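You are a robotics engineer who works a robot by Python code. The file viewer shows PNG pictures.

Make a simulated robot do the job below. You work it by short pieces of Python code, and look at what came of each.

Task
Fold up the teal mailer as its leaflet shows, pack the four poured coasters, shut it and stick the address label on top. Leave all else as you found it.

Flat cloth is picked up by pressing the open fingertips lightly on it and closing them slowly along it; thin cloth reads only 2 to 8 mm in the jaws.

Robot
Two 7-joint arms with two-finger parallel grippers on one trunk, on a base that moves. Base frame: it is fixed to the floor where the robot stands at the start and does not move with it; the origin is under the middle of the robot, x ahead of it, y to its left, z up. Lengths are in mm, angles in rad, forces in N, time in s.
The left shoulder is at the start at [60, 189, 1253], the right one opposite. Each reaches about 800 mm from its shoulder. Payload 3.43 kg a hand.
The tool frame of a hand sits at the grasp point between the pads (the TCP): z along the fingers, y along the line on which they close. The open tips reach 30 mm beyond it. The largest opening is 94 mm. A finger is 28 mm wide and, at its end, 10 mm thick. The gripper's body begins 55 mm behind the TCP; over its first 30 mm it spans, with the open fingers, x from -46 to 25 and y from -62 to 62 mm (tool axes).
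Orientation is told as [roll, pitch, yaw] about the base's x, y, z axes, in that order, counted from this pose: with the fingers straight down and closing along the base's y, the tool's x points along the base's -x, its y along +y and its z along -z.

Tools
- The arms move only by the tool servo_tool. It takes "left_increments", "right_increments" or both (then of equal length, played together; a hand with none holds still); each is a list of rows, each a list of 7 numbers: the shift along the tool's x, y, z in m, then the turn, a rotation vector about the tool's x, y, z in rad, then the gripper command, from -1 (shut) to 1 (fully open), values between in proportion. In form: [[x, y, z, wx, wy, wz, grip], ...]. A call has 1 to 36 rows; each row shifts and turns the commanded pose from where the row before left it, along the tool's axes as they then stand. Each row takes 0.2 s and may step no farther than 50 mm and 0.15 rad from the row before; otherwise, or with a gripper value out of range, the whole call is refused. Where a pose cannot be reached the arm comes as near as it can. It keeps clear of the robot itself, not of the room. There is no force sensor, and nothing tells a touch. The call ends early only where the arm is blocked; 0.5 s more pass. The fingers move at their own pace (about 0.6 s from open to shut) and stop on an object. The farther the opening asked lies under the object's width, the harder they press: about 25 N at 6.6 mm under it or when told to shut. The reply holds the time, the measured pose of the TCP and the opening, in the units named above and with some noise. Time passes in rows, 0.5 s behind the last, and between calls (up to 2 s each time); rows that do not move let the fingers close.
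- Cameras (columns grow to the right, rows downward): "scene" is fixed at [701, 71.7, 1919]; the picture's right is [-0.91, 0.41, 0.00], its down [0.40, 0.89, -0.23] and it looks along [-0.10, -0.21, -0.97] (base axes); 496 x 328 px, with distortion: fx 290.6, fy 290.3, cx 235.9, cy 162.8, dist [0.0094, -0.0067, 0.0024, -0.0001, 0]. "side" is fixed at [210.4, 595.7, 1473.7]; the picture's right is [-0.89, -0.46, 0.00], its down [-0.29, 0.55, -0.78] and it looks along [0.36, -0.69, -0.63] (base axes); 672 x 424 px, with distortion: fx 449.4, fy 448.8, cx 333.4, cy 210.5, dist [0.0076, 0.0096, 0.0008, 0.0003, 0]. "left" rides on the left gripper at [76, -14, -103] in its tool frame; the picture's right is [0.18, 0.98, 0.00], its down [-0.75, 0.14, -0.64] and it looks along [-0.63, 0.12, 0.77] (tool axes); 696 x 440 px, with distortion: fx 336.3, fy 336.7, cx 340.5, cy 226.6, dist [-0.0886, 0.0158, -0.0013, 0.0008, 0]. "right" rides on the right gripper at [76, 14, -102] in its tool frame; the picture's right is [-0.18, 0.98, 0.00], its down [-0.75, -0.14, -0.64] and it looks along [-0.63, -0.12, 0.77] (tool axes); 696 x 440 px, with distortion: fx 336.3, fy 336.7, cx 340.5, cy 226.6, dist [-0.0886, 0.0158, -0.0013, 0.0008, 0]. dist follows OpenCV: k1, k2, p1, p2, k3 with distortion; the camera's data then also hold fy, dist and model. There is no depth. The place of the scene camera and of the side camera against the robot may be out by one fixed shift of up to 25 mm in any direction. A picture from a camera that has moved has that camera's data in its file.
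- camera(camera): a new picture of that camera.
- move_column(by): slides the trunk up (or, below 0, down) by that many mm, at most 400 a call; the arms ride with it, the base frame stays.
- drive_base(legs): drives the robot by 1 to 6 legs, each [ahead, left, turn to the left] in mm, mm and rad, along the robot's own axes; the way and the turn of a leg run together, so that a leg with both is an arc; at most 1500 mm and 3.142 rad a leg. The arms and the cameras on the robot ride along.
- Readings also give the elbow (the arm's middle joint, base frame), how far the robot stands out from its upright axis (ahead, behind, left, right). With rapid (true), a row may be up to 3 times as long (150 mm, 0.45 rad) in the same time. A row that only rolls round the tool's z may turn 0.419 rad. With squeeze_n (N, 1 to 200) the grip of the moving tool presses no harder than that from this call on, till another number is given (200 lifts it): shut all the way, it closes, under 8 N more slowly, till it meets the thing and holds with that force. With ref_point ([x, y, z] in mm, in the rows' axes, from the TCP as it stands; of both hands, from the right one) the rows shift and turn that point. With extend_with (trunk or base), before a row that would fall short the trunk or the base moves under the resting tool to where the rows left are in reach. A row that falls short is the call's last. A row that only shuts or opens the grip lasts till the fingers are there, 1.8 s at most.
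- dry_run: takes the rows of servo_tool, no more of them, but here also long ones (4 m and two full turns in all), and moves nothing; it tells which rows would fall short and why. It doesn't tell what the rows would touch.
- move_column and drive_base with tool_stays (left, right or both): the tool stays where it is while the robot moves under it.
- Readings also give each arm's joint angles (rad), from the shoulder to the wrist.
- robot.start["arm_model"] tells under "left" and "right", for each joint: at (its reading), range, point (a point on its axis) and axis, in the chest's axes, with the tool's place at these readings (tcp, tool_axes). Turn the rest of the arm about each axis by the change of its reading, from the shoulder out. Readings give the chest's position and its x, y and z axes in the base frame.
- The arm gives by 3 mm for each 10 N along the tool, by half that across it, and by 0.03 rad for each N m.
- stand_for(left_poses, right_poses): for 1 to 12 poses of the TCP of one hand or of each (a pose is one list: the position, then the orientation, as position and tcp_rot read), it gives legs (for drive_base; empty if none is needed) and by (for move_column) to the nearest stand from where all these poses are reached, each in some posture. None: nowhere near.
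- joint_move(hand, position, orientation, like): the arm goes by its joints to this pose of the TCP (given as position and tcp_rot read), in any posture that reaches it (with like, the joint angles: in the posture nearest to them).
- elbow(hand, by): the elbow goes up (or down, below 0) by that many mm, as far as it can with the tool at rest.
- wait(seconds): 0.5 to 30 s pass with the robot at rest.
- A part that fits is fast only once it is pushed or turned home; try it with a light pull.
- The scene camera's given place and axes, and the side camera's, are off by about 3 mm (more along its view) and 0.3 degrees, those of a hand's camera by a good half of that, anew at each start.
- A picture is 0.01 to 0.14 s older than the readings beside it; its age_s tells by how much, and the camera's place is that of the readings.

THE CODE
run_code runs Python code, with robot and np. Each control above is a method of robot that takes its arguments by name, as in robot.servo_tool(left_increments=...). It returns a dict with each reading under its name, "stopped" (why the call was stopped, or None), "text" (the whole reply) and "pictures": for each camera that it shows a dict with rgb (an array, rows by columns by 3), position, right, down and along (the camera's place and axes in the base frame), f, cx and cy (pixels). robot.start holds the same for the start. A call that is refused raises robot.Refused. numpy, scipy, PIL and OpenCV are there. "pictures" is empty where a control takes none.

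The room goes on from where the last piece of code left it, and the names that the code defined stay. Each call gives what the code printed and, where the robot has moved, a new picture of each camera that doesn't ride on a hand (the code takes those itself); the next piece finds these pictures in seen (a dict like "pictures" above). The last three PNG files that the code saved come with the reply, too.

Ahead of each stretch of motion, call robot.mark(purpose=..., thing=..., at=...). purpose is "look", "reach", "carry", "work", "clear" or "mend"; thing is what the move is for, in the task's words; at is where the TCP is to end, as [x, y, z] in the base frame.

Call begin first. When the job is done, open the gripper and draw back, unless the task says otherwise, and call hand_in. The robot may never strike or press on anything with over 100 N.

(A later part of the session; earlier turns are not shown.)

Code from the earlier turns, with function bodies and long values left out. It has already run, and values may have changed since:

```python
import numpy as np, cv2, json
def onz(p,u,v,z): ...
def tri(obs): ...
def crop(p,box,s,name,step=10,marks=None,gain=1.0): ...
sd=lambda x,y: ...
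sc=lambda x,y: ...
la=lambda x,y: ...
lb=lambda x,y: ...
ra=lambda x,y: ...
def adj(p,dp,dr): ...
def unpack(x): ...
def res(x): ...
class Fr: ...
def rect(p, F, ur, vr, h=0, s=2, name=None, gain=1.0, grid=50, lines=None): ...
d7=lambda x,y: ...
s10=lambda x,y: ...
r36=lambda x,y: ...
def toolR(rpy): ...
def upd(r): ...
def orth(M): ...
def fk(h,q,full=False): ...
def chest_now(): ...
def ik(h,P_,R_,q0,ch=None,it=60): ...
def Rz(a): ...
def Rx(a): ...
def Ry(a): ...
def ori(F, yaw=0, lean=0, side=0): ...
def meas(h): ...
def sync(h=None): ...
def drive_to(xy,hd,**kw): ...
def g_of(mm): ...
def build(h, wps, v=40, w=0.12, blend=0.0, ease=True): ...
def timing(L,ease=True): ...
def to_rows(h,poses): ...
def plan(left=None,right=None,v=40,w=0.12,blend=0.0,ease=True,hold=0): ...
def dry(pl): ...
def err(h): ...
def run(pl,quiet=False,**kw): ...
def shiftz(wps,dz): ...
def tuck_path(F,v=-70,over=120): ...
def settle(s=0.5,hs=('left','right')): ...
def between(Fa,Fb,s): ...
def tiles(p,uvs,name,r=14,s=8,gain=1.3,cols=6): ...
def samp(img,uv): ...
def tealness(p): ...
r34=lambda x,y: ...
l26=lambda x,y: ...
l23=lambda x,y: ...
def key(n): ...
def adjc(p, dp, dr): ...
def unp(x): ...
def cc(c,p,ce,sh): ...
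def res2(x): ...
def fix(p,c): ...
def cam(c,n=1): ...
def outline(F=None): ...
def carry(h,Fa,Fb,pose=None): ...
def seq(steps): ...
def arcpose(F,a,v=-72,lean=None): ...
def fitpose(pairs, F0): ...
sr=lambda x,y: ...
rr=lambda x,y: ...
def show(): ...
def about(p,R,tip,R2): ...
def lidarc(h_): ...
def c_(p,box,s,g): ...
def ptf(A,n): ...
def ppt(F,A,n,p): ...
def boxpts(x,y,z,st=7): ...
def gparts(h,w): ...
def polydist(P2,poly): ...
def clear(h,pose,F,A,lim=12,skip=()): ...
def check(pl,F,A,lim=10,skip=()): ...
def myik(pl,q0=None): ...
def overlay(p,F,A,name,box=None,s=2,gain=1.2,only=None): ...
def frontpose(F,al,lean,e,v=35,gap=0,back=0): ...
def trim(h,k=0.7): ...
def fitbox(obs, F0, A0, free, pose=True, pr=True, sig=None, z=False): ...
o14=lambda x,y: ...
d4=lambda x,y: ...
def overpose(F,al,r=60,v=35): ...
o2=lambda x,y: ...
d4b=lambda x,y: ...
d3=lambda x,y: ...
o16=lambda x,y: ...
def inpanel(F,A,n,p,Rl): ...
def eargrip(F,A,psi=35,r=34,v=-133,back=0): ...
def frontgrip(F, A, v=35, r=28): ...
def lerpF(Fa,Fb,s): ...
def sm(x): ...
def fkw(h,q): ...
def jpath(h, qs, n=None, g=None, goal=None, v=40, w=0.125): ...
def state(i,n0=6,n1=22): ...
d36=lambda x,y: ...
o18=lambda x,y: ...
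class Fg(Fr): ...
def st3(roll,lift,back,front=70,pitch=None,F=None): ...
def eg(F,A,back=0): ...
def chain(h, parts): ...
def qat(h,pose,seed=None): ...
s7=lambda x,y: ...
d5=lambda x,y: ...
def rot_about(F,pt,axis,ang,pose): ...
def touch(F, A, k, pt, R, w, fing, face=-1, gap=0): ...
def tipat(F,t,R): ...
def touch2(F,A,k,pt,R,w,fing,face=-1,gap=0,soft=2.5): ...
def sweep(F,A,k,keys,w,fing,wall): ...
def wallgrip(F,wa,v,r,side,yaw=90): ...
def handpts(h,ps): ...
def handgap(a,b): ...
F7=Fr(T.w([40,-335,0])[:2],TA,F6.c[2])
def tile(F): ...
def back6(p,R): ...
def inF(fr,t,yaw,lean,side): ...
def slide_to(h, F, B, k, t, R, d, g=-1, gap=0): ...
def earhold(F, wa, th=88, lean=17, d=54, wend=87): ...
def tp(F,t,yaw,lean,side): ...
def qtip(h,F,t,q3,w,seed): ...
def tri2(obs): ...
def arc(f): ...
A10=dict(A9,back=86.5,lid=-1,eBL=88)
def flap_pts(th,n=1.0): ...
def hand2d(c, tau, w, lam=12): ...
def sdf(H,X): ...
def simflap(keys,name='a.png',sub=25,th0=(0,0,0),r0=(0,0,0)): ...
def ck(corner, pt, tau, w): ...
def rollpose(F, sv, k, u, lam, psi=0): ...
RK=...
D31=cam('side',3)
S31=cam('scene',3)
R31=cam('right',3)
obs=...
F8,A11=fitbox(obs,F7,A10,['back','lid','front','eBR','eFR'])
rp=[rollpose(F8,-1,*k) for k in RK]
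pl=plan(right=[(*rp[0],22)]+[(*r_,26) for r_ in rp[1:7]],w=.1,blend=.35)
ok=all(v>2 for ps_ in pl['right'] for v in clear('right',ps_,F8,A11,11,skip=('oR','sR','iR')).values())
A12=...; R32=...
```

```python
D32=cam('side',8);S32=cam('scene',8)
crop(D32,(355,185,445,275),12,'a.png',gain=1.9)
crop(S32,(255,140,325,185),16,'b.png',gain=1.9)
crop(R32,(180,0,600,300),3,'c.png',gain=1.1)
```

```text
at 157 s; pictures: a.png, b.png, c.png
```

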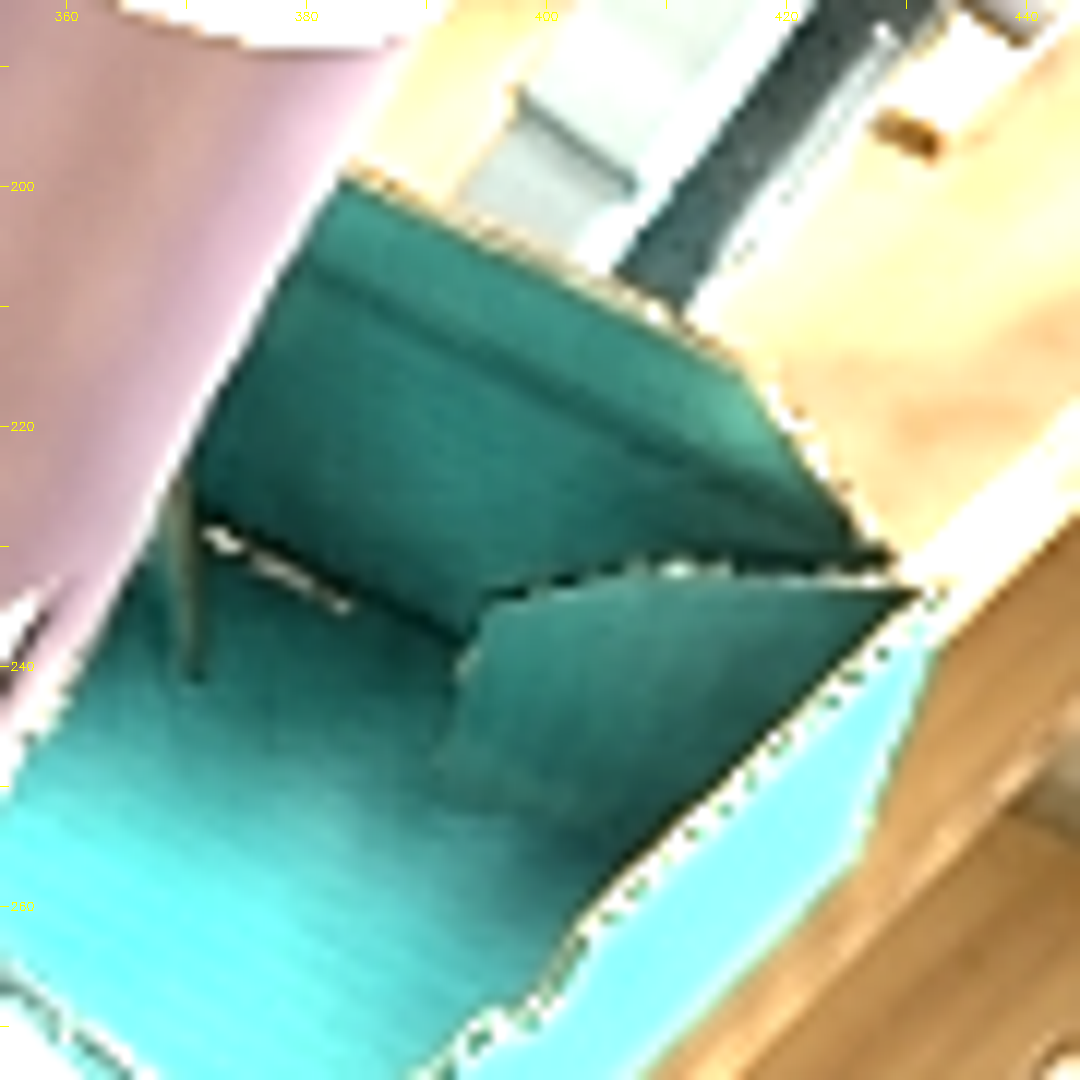

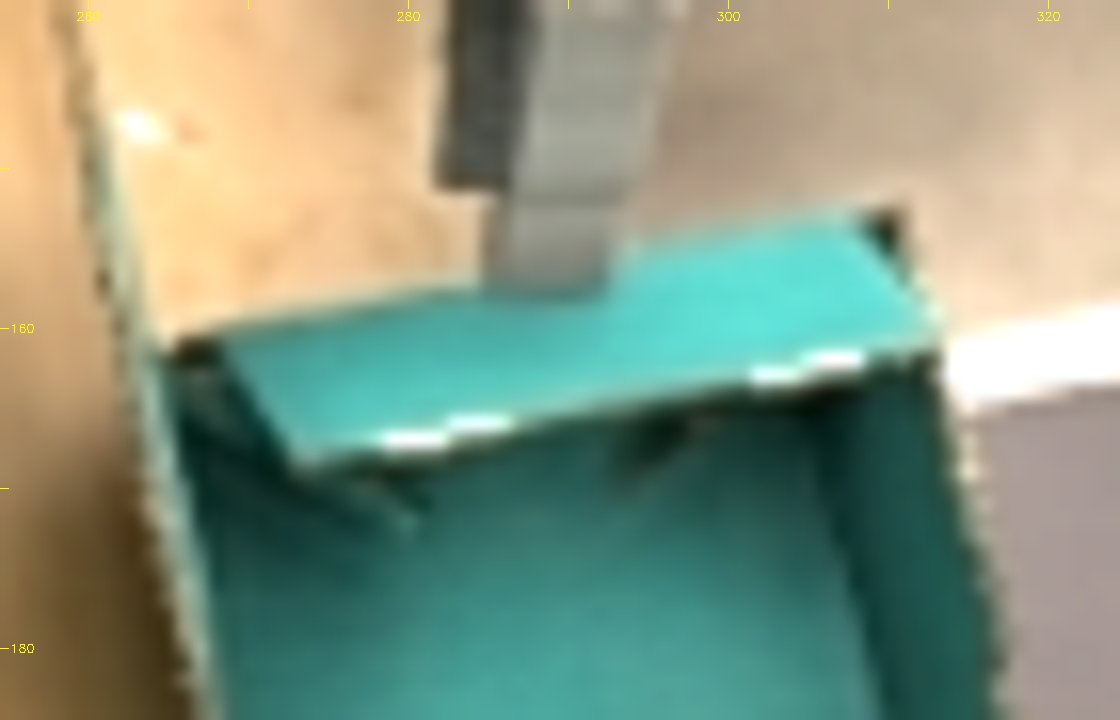

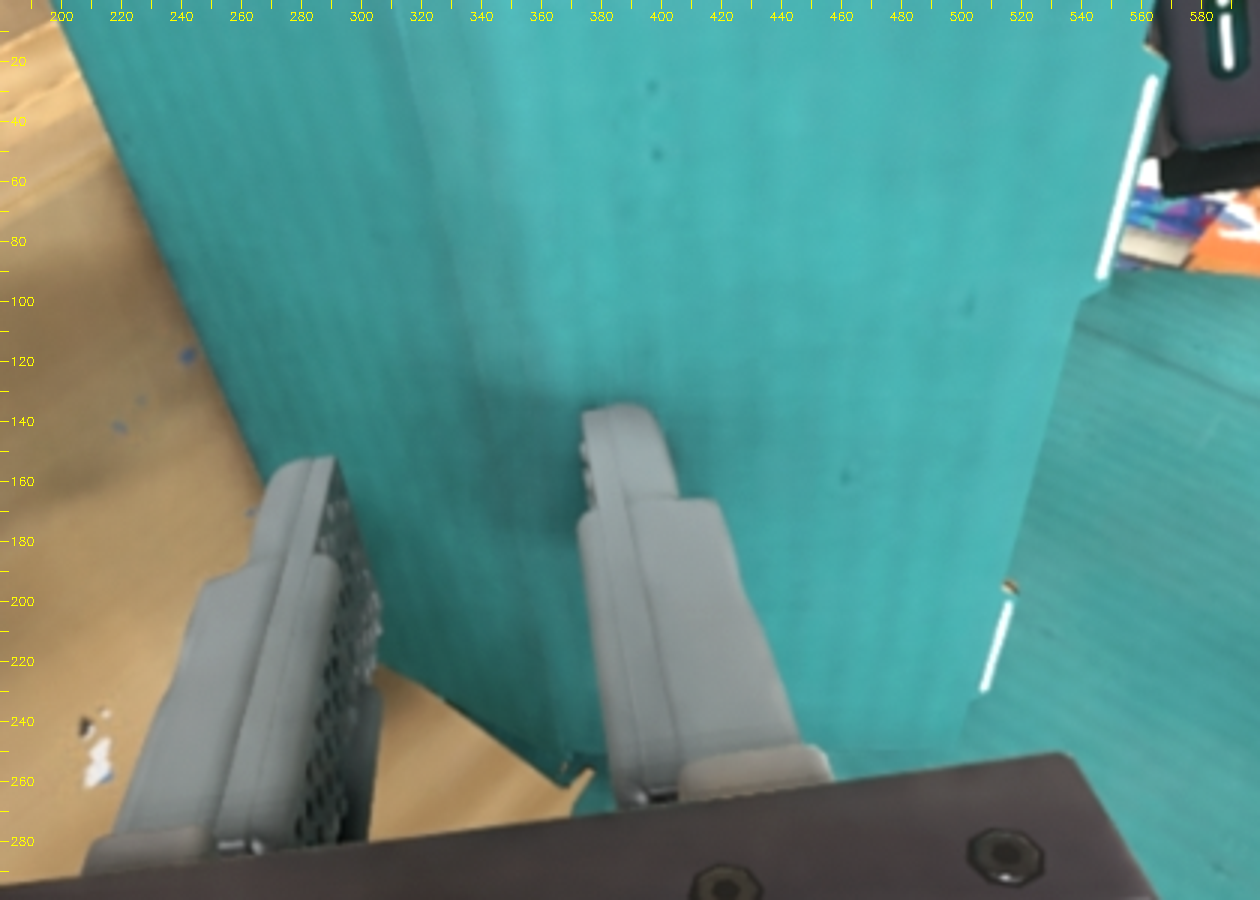

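```python
obs=[(D32,'iR',(-70.5,-267.7),(416,215)),(D32,'eFR',(-133.3,-185),(395.5,233.5)),(D32,'eFR',(-82.8,-184.5),(390.5,249)),(D32,'eBR',(82.8,-184.5),(370.7,241.5)),(D32,'front',(-149.7,-114),(433,233.5)),
(S32,'iR',(70.5,-267.7),(273,168.8)),(S32,'iR',(-70.5,-267.7),(313.3,161)),(S32,'iR',(72.5,-196.8),(268,160)),(S32,'iR',(-72.5,-196.8),(307.5,153.3)),(S32,'eBR',(133.3,-185),(280.5,172.3)),
(R32,'iR',(70.5,-267.7,-1.9),(497,250)),(R32,'iR',((70.5,-267.7,-1.9),(-70.5,-267.7,-1.9)),(530,135)),(R32,'oR',((78,-190.3,-1.9),(-78,-190.3,-1.9)),(322,50)),(R32,'oR',((78,-190.3,-1.9),(-78,-190.3,-1.9)),(345,165)),(R32,'oR',((78,-117,-1.9),(-78,-117,-1.9)),(232,75)),(R32,'oR',((78,-117,-1.9),(-78,-117,-1.9)),(264,150)),(R32,'back',(147.5,-114,-1.9),(369,261.5)),(R32,'lid',(149,-106.8),(376,256)),
(D32,'iL',(70.5,267.7),(230,335.8)),(D32,'iL',(-70.5,267.7),(286.5,386.8)),(D32,'floor',((-55,-112,0),(55,-112,0)),(378,232.5))]
F_,A_=fitbox(obs,F8,dict(A12,eFR=125,eBR=125),['oR','sR','iR','eFR','eBR','back','front'],sig=4)
overlay(D32,F_,A_,'a.png',box=(340,170,460,290),s=9,gain=1.6)
overlay(R32,F_,A_,'c.png',box=(150,0,650,320),s=2.5,gain=1.1)
p,R=meas('right');print(clear('right',(p,R,g_of(34.5)),F_,A_,25))
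```

```text
shift [2.3 1.7 0. ] turn 0.74 {'oR': 94.7, 'sR': 17.2, 'iR': 11.5, 'eFR': 123.9, 'eBR': 130.3, 'back': 77.2, 'front': 80.4} res [ 0.5 -0.5 -0.4 -0.6 -0.6  0.5 -0.2 -1.   0.4  0.5 -0.3  0.1  0.4  0.4 -0.3  2.  -0.3  1.5 -0.8 -0.6 -0.4  0.3  1.5  0.4 -2.9  0.6 -0.5 -4.2 -0.  -2.7 -1.3 -1.3  1.2 -0.2  1.   1.3] T [  43.8 -333.3    1.9] -0.3
{'f+/oR': 14.7, 'f+/sR': 8.5, 'f+/iR': 3.4, 'f-/oR': 22.3, 'f-/sR': 24.6}
at 157 s; pictures: a.png, c.png
```

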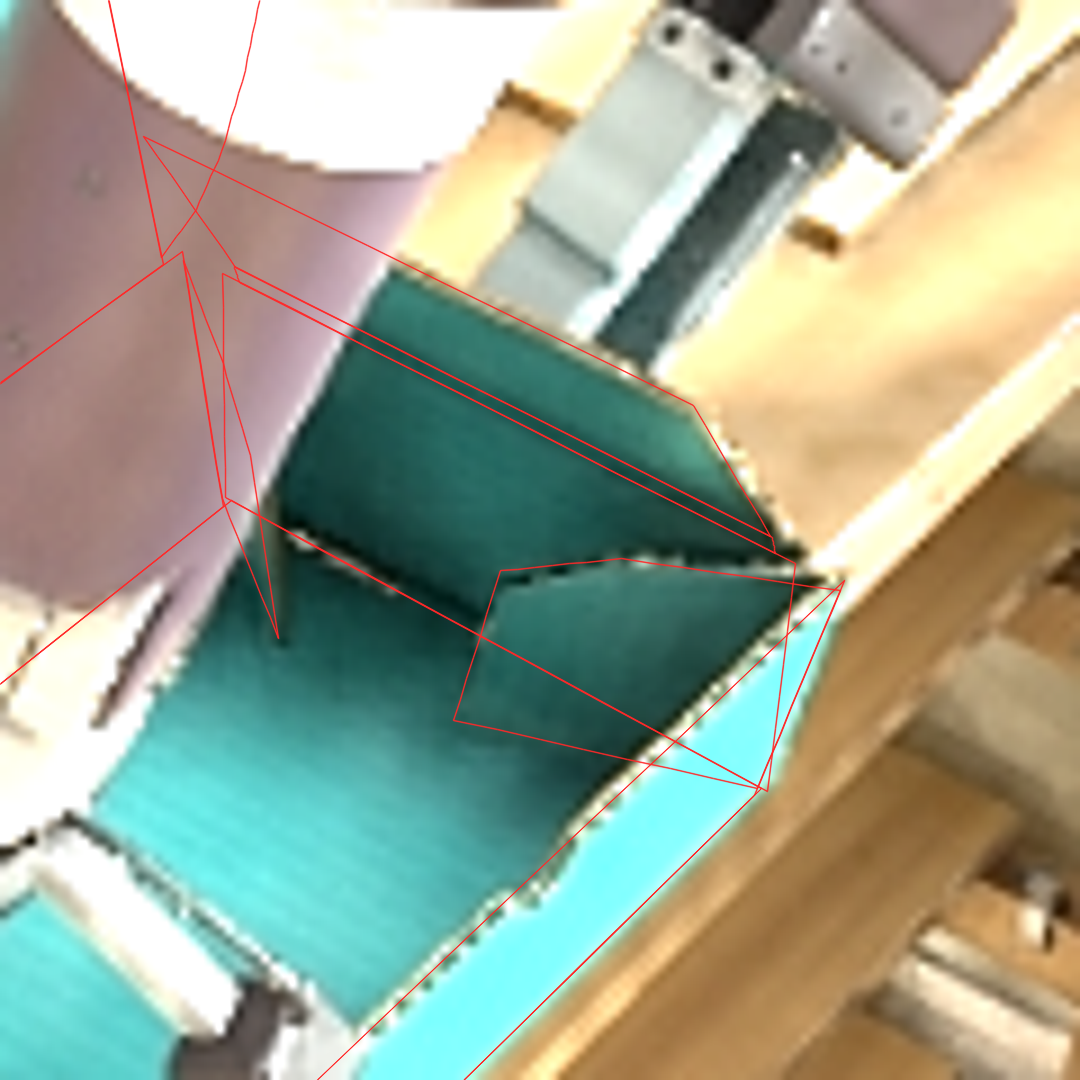

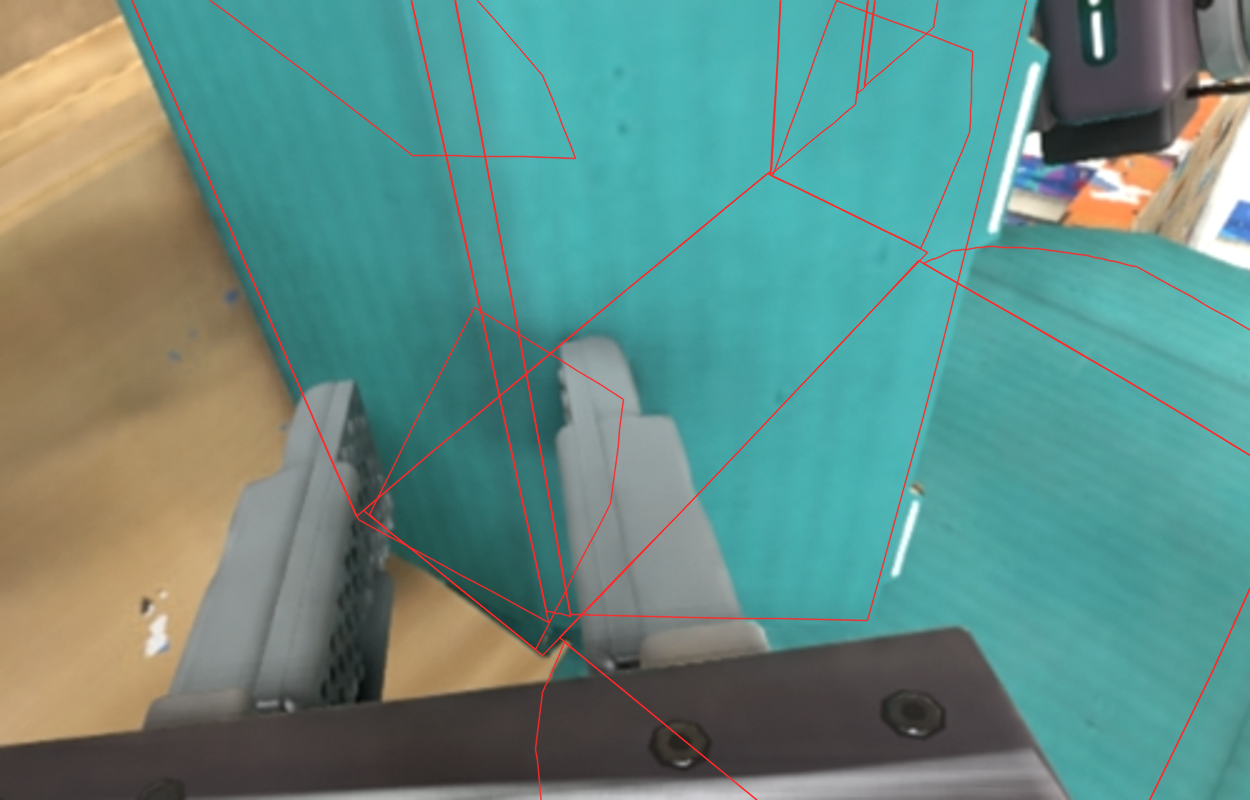

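```python
RK2=[(ck('Ti',(-10,58),47,46),2,10,0),(ck('Ti',(-4,51),48,56),3,10,0)]
rp2=[rollpose(F8,-1,*k) for k in RK2]
pl=plan(right=[(*r_,12) for r_ in rp2],w=.1,blend=.3);print(len(pl['right']));myik(pl)
robot.mark(purpose='work',thing='right side wall of the mailer (roll over)',at=rp2[-1][0].tolist())
run(pl)
A12=dict(A11,oR=88,sR=38,iR=34)
D33=cam('side',6);S33=cam('scene',4);R33=cam('right',3)
overlay(S33,F8,A12,'b.png',box=(250,130,330,200),s=12,gain=1.7)
overlay(D33,F8,A12,'a.png',box=(340,170,460,290),s=9,gain=1.6)
overlay(R33,F8,A12,'c.png',s=2,gain=1.1)
```

```text
2
right min [0.24, 1.25, 0.1, 1.83, -1.53, -0.85, 1.34] max [0.26, 1.26, 0.1, 1.85, -1.52, -0.83, 1.34] end [0.24, 1.26, 0.1, 1.83, -1.52, -0.85, 1.34] maxstep 0.02 bad []
left err [ 0.9 -1.4  5.5] [ 0.1 24.1  1.9] open 6.8 q [-0.21, 0.58, 1.69, 0.47, -1.04, 0.07, 1.2]
right err [-1.5 -2.9  2.1] [-0.4 -2.6  1.7] open 55.8 q [0.25, 1.26, 0.1, 1.84, -1.52, -0.85, 1.34]
at 159 s; pictures: scene, side, b.png, a.png, c.png
```

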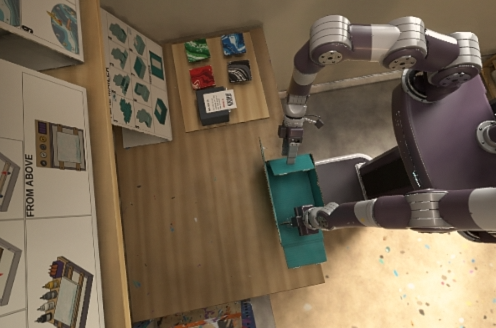

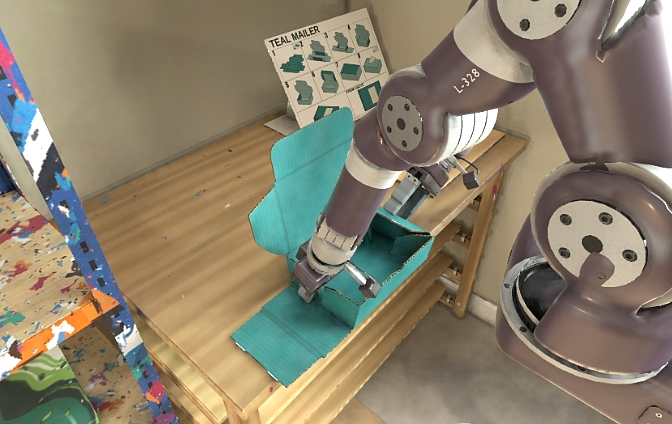

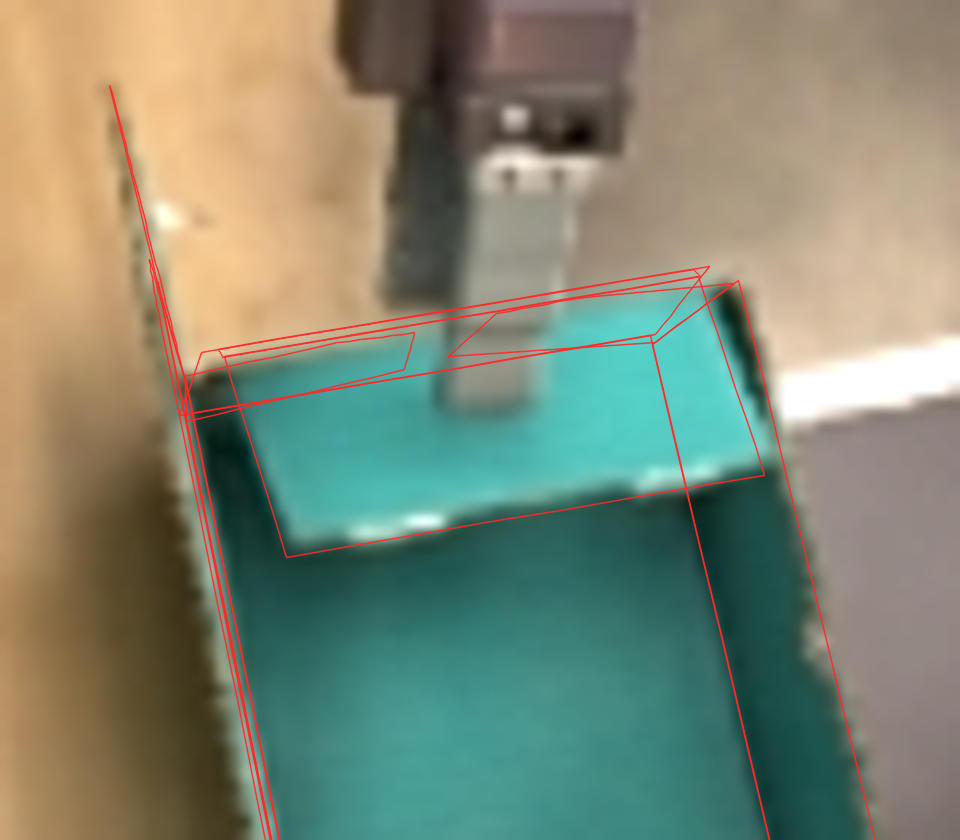

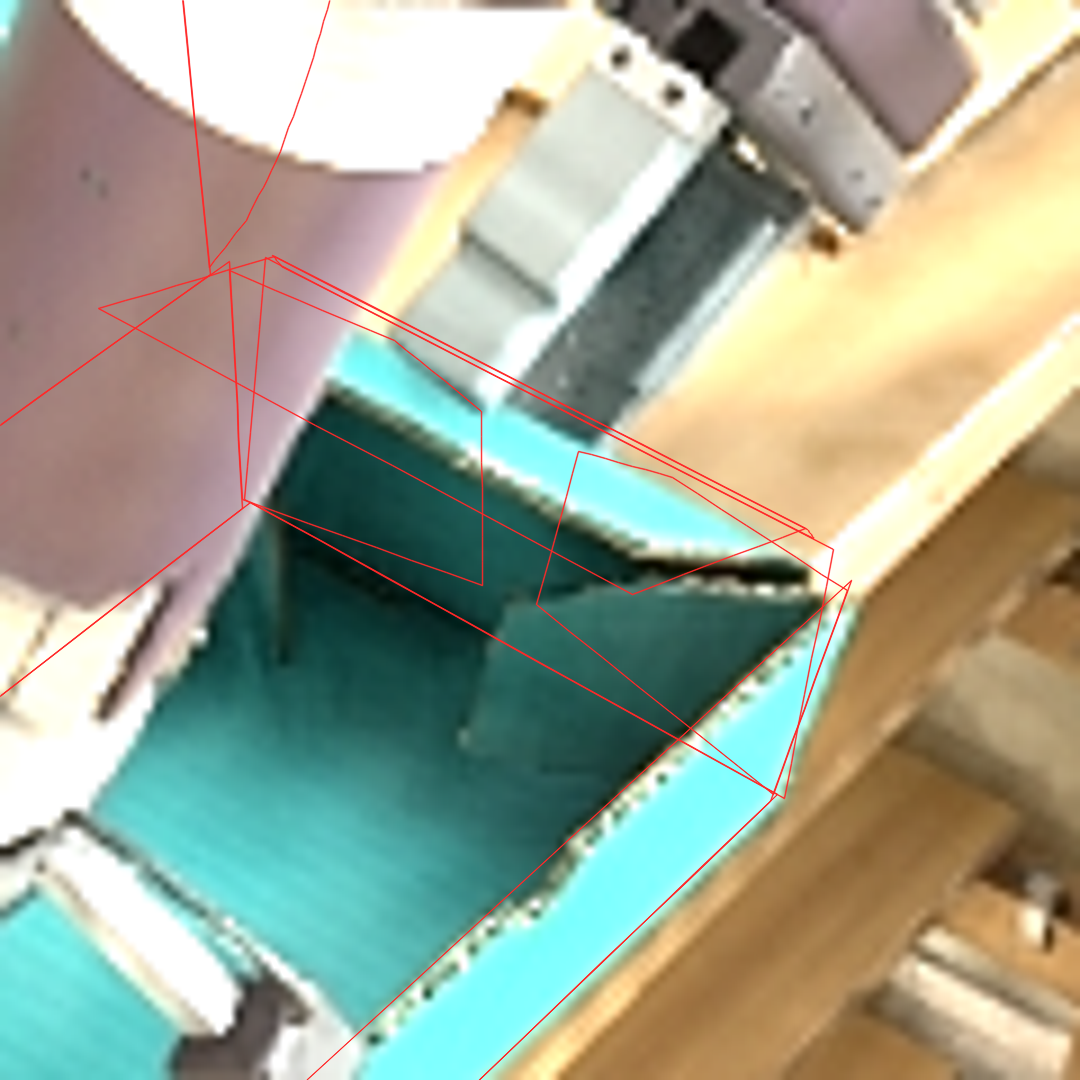

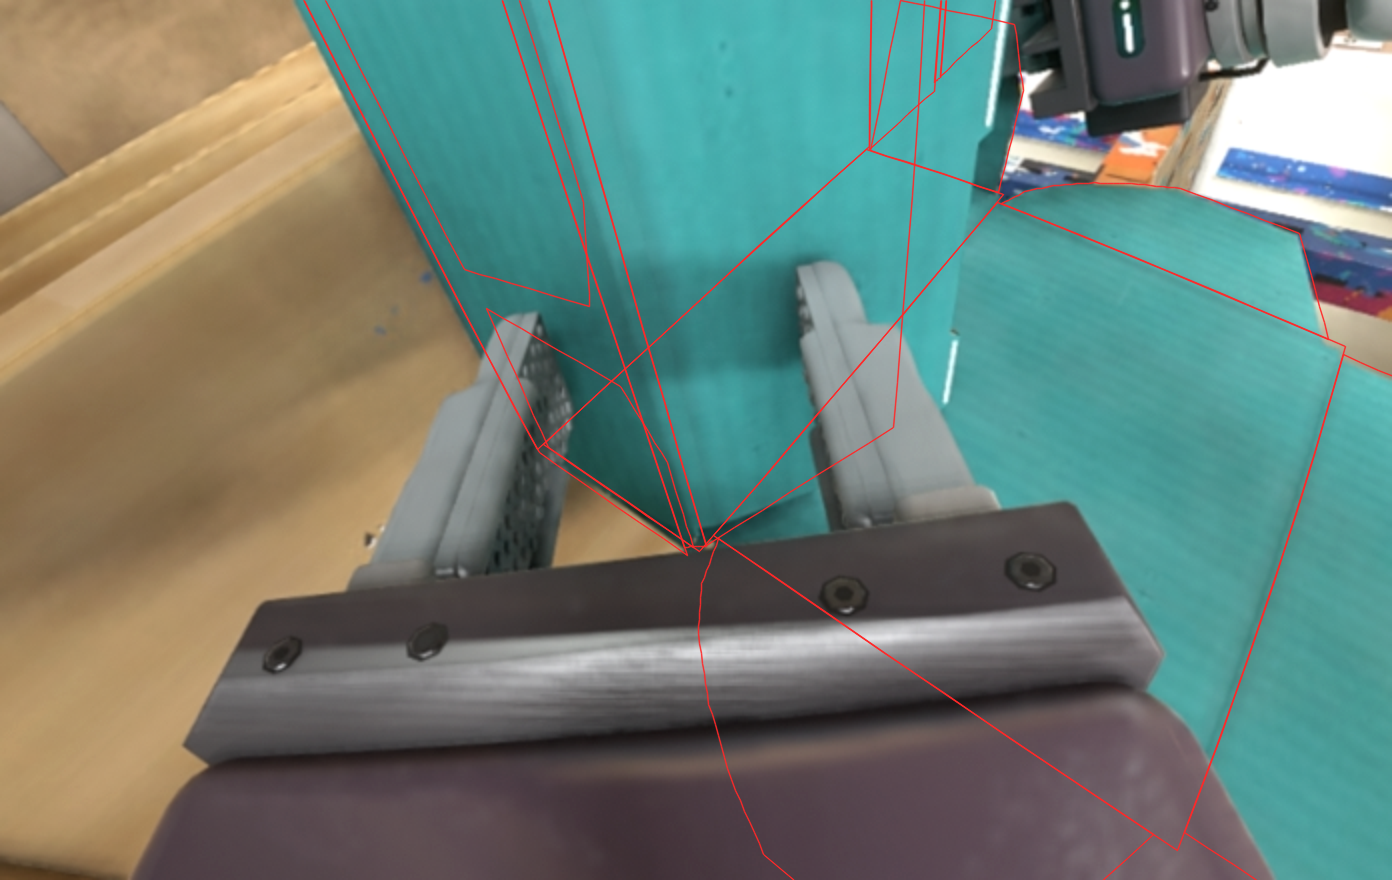

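```python
r_=rollpose(F8,-1,ck('Ti',(-15,51),48,56),3,10,0)
pl=plan(right=[(*r_,8)],w=.1)
robot.mark(purpose='mend',thing='right side wall of the mailer (let the ears swing back)',at=r_[0].tolist())
run(pl)
A12=dict(A11,oR=86,sR=34,iR=30)
D34=cam('side',6);S34=cam('scene',4);R34=cam('right',3)
overlay(S34,F8,A12,'b.png',box=(250,130,330,200),s=12,gain=1.7)
overlay(D34,F8,A12,'a.png',box=(340,170,460,290),s=9,gain=1.6)
overlay(R34,F8,A12,'c.png',s=2,gain=1.1)
```

```text
left err [ 0.8 -1.4  5.5] [ 0.1 24.1  1.9] open 6.8 q [-0.21, 0.58, 1.69, 0.47, -1.04, 0.07, 1.2]
right err [-0.1  1.1  2.7] [ 5.5 -3.9 -0.6] open 56.0 q [0.27, 1.26, 0.1, 1.83, -1.55, -0.85, 1.35]
at 159 s; pictures: scene, side, b.png, a.png, c.png
```

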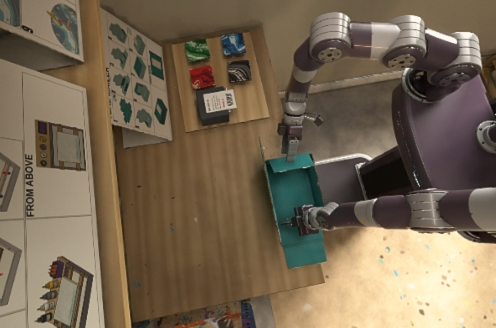

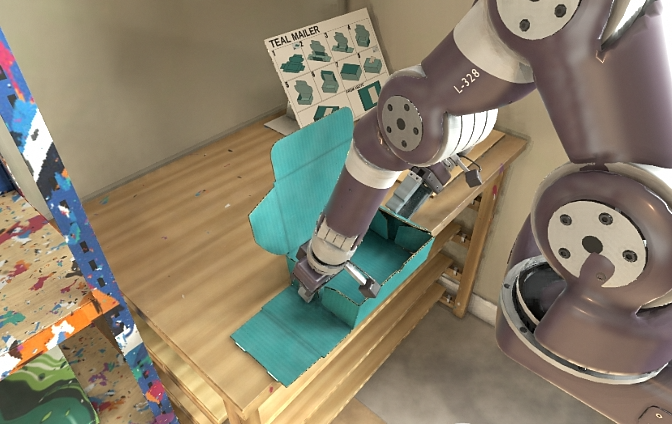

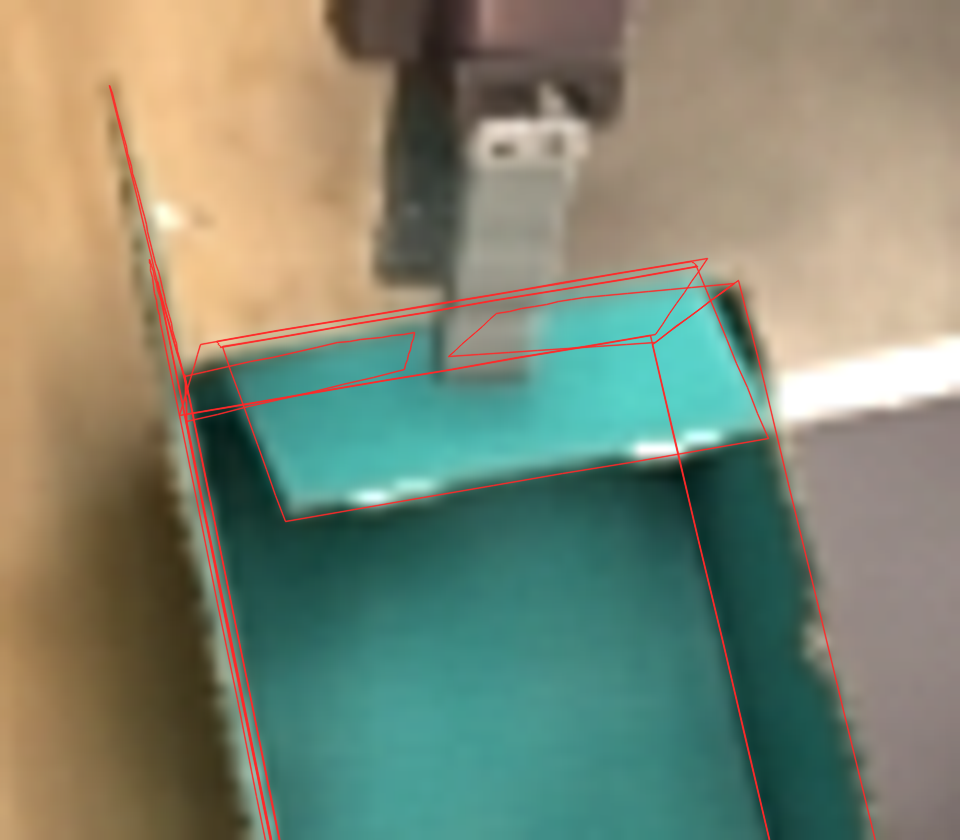

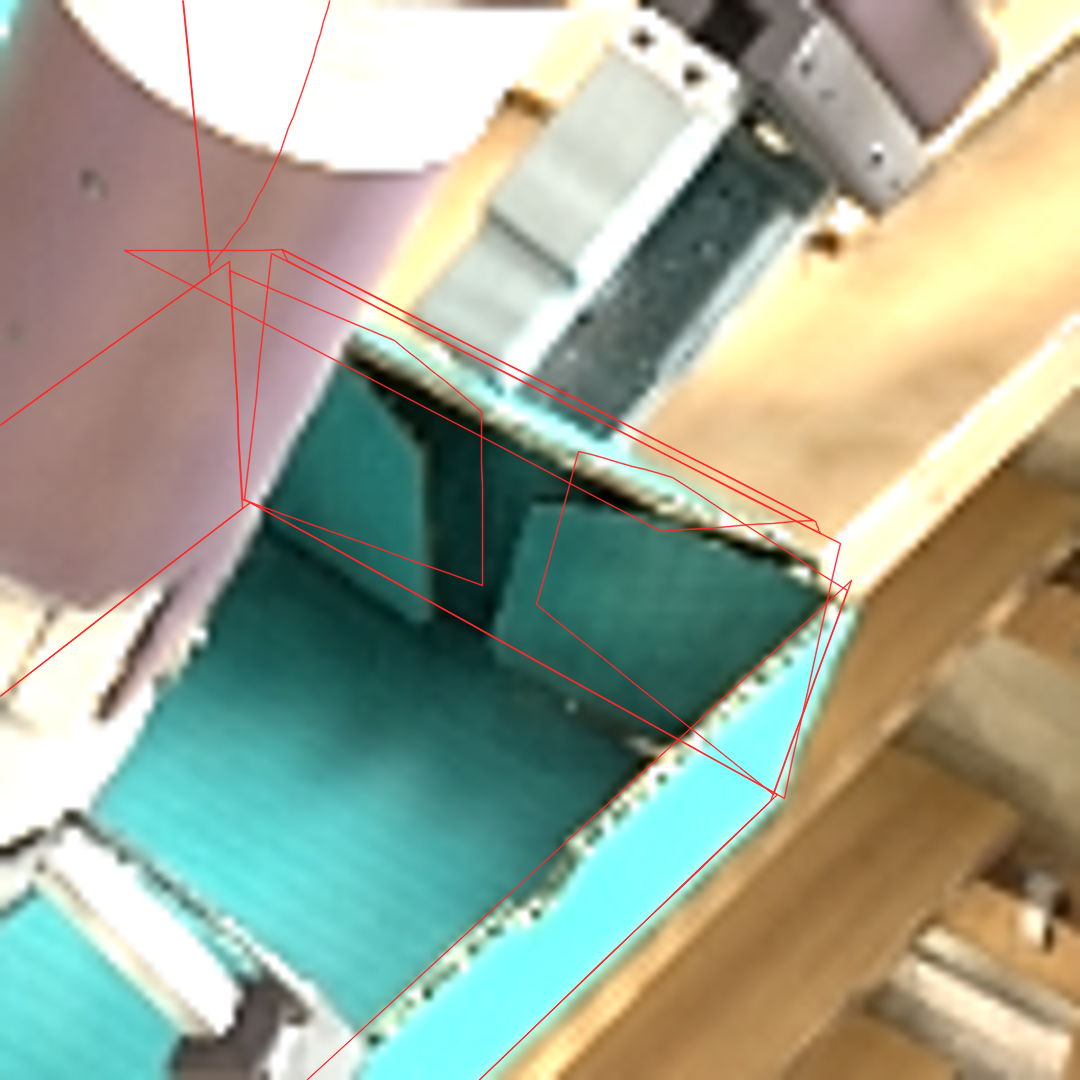

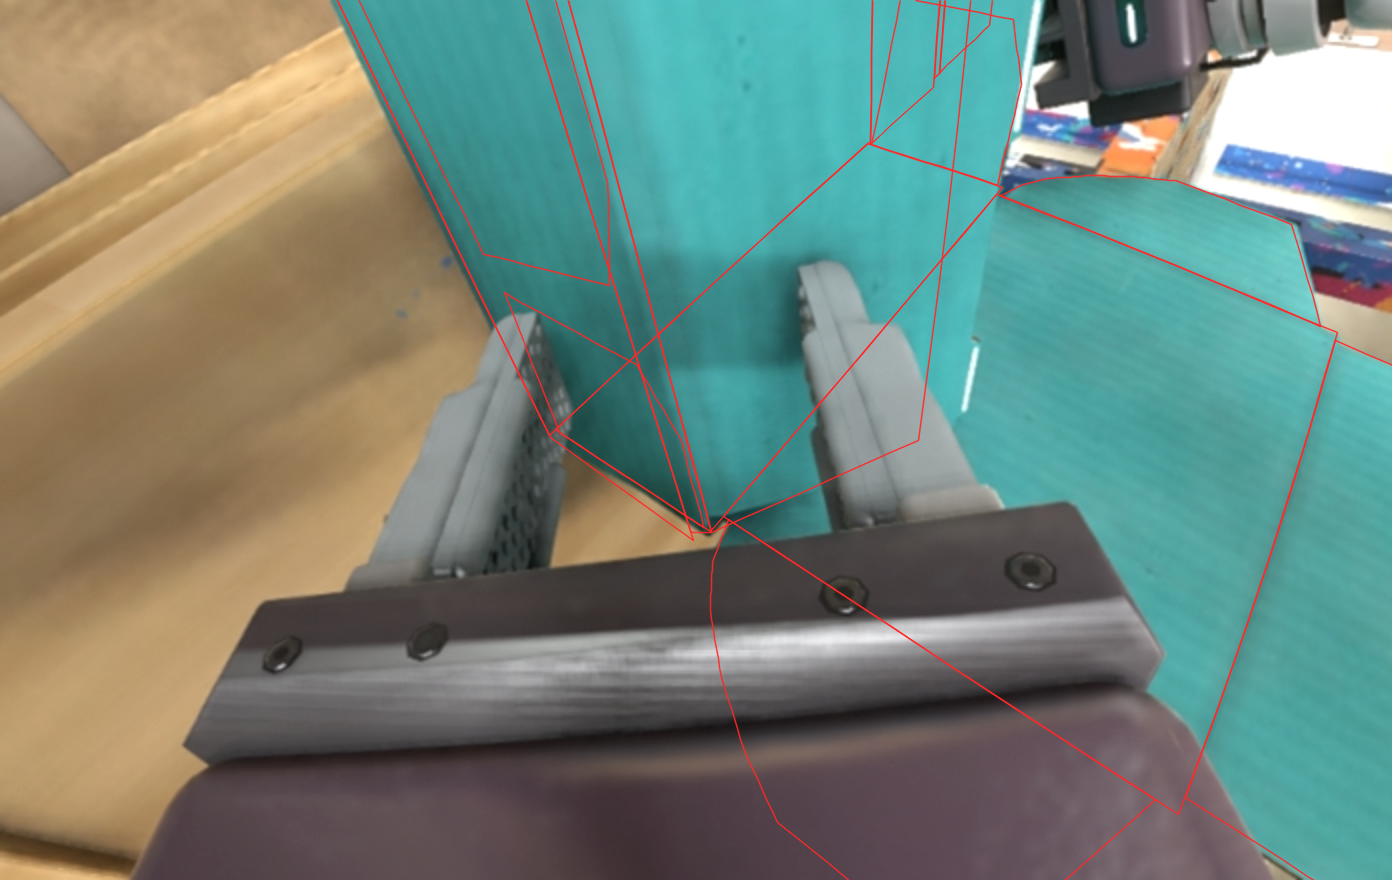

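```python
RK3=[(ck('Li',(21.5,86),48,50),3,10,0),(ck('Li',(21.5,73),42,39),3,10,0)]
rp3=[rollpose(F8,-1,*k) for k in RK3];print([np.round(k[0],1) for k in RK3])
pl=plan(right=[(*r_,9) for r_ in rp3],w=.1,blend=.3);print(len(pl['right']))
robot.mark(purpose='work',thing='right side wall of the mailer (roll over)',at=rp3[-1][0].tolist())
run(pl)
A12=dict(A11,oR=88,sR=54,iR=48)
D35=cam('side',6);S35=cam('scene',4);R35=cam('right',3)
overlay(S35,F8,A12,'b.png',box=(250,130,330,200),s=12,gain=1.7)
overlay(D35,F8,A12,'a.png',box=(340,170,460,290),s=9,gain=1.6)
overlay(R35,F8,A12,'c.png',s=2,gain=1.1)
```

```text
[array([ 4.8, 67.4, 48. , 50. ]), array([ 7., 60., 42., 39.])]
3
left err [ 0.8 -1.4  5.4] [-0.4 22.2  1.8] open 6.8 q [-0.21, 0.58, 1.69, 0.47, -1.04, 0.07, 1.2]
right err [ 0.5 -0.2  3.7] [ 8.4 -9.3 -1.8] open 39.6 q [0.22, 1.23, 0.12, 1.85, -1.45, -0.76, 1.29]
at 160 s; pictures: scene, side, b.png, a.png, c.png
```

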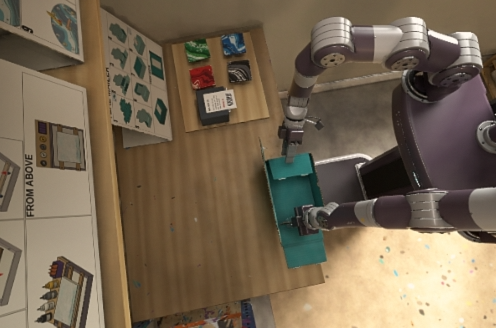

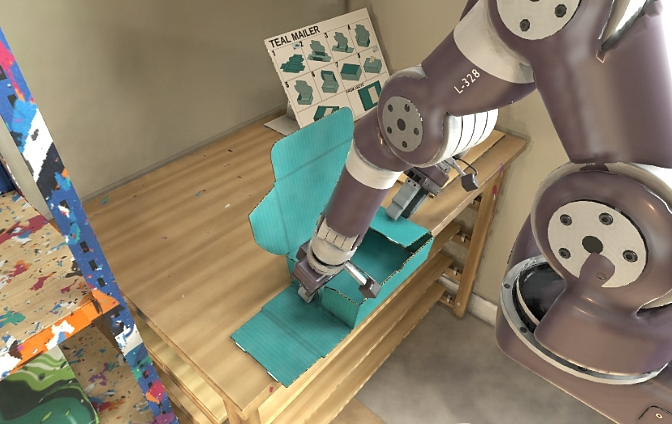

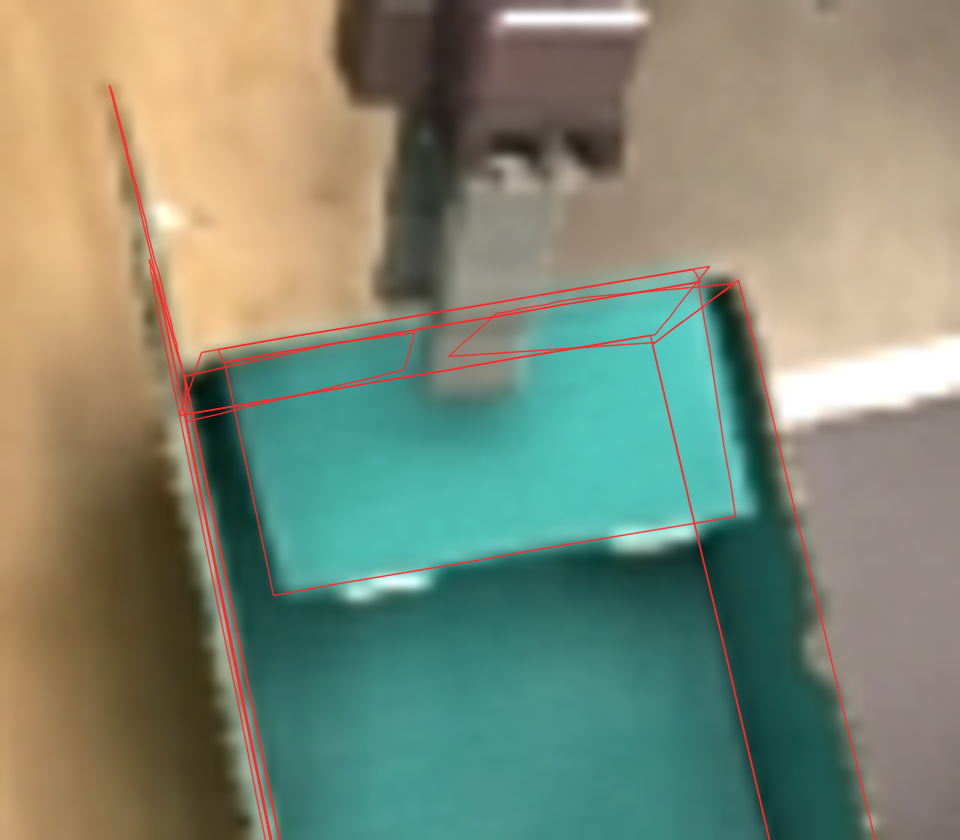

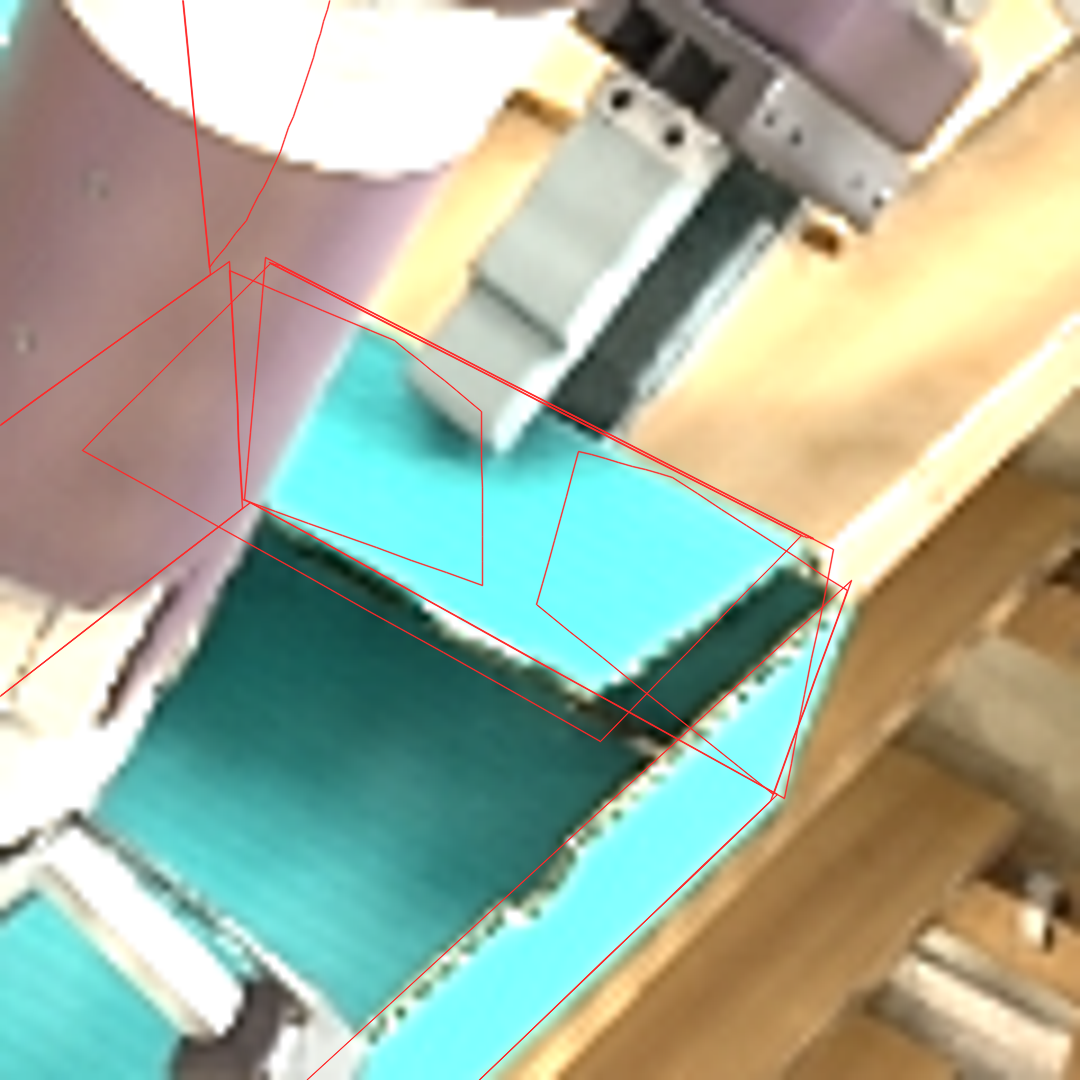

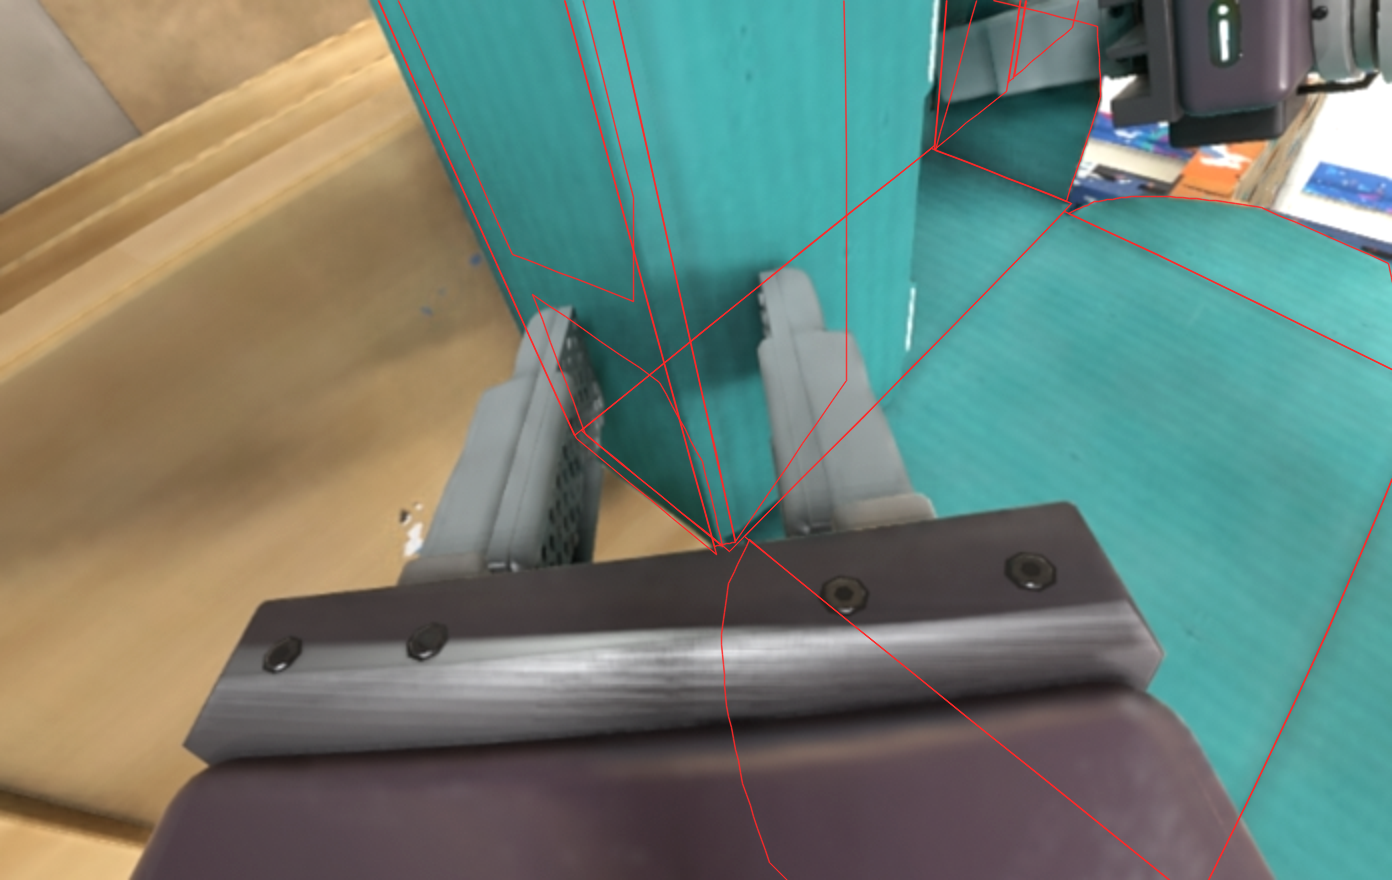

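```python
RK4=[(ck('Li',(21.5,61),30,34),3,10,0),(ck('Li',(22,46),15,29),3,11,0),(ck('Li',(21,26),3,26),3,12,0)]
rp4=[rollpose(F8,-1,*k) for k in RK4]
pl=plan(right=[(*r_,11) for r_ in rp4],w=.11,blend=.3);print(len(pl['right']));myik(pl)
robot.mark(purpose='work',thing='right side wall of the mailer (roll over)',at=rp4[-1][0].tolist())
run(pl)
A12=dict(A11,oR=89,sR=82,iR=80,eFR=90,eBR=90)
D36=cam('side',6);S36=cam('scene',4);R36=cam('right',3)
overlay(S36,F8,A12,'b.png',box=(250,130,330,200),s=12,gain=1.7)
overlay(D36,F8,A12,'a.png',box=(340,170,460,290),s=9,gain=1.6)
overlay(R36,F8,A12,'c.png',s=2,gain=1.3)
```

```text
8
right min [-0.23, 1.01, 0.12, 1.74, -1.41, -0.7, 0.22] max [0.19, 1.22, 0.4, 1.91, 0.03, -0.23, 1.27] end [-0.23, 1.01, 0.4, 1.74, 0.03, -0.23, 0.22] maxstep 0.35 bad []
left err [-2.1 -1.4  5. ] [-2.3 22.7  3.1] open 6.8 q [-0.21, 0.6, 1.69, 0.45, -1.04, 0.07, 1.21]
right err [-0.   0.2  3.9] [ 6.4 -7.8 -0.8] open 27.2 q [-0.23, 1.08, 0.28, 1.82, 0.0, -0.26, 0.25]
at 163 s; pictures: scene, side, b.png, a.png, c.png
```

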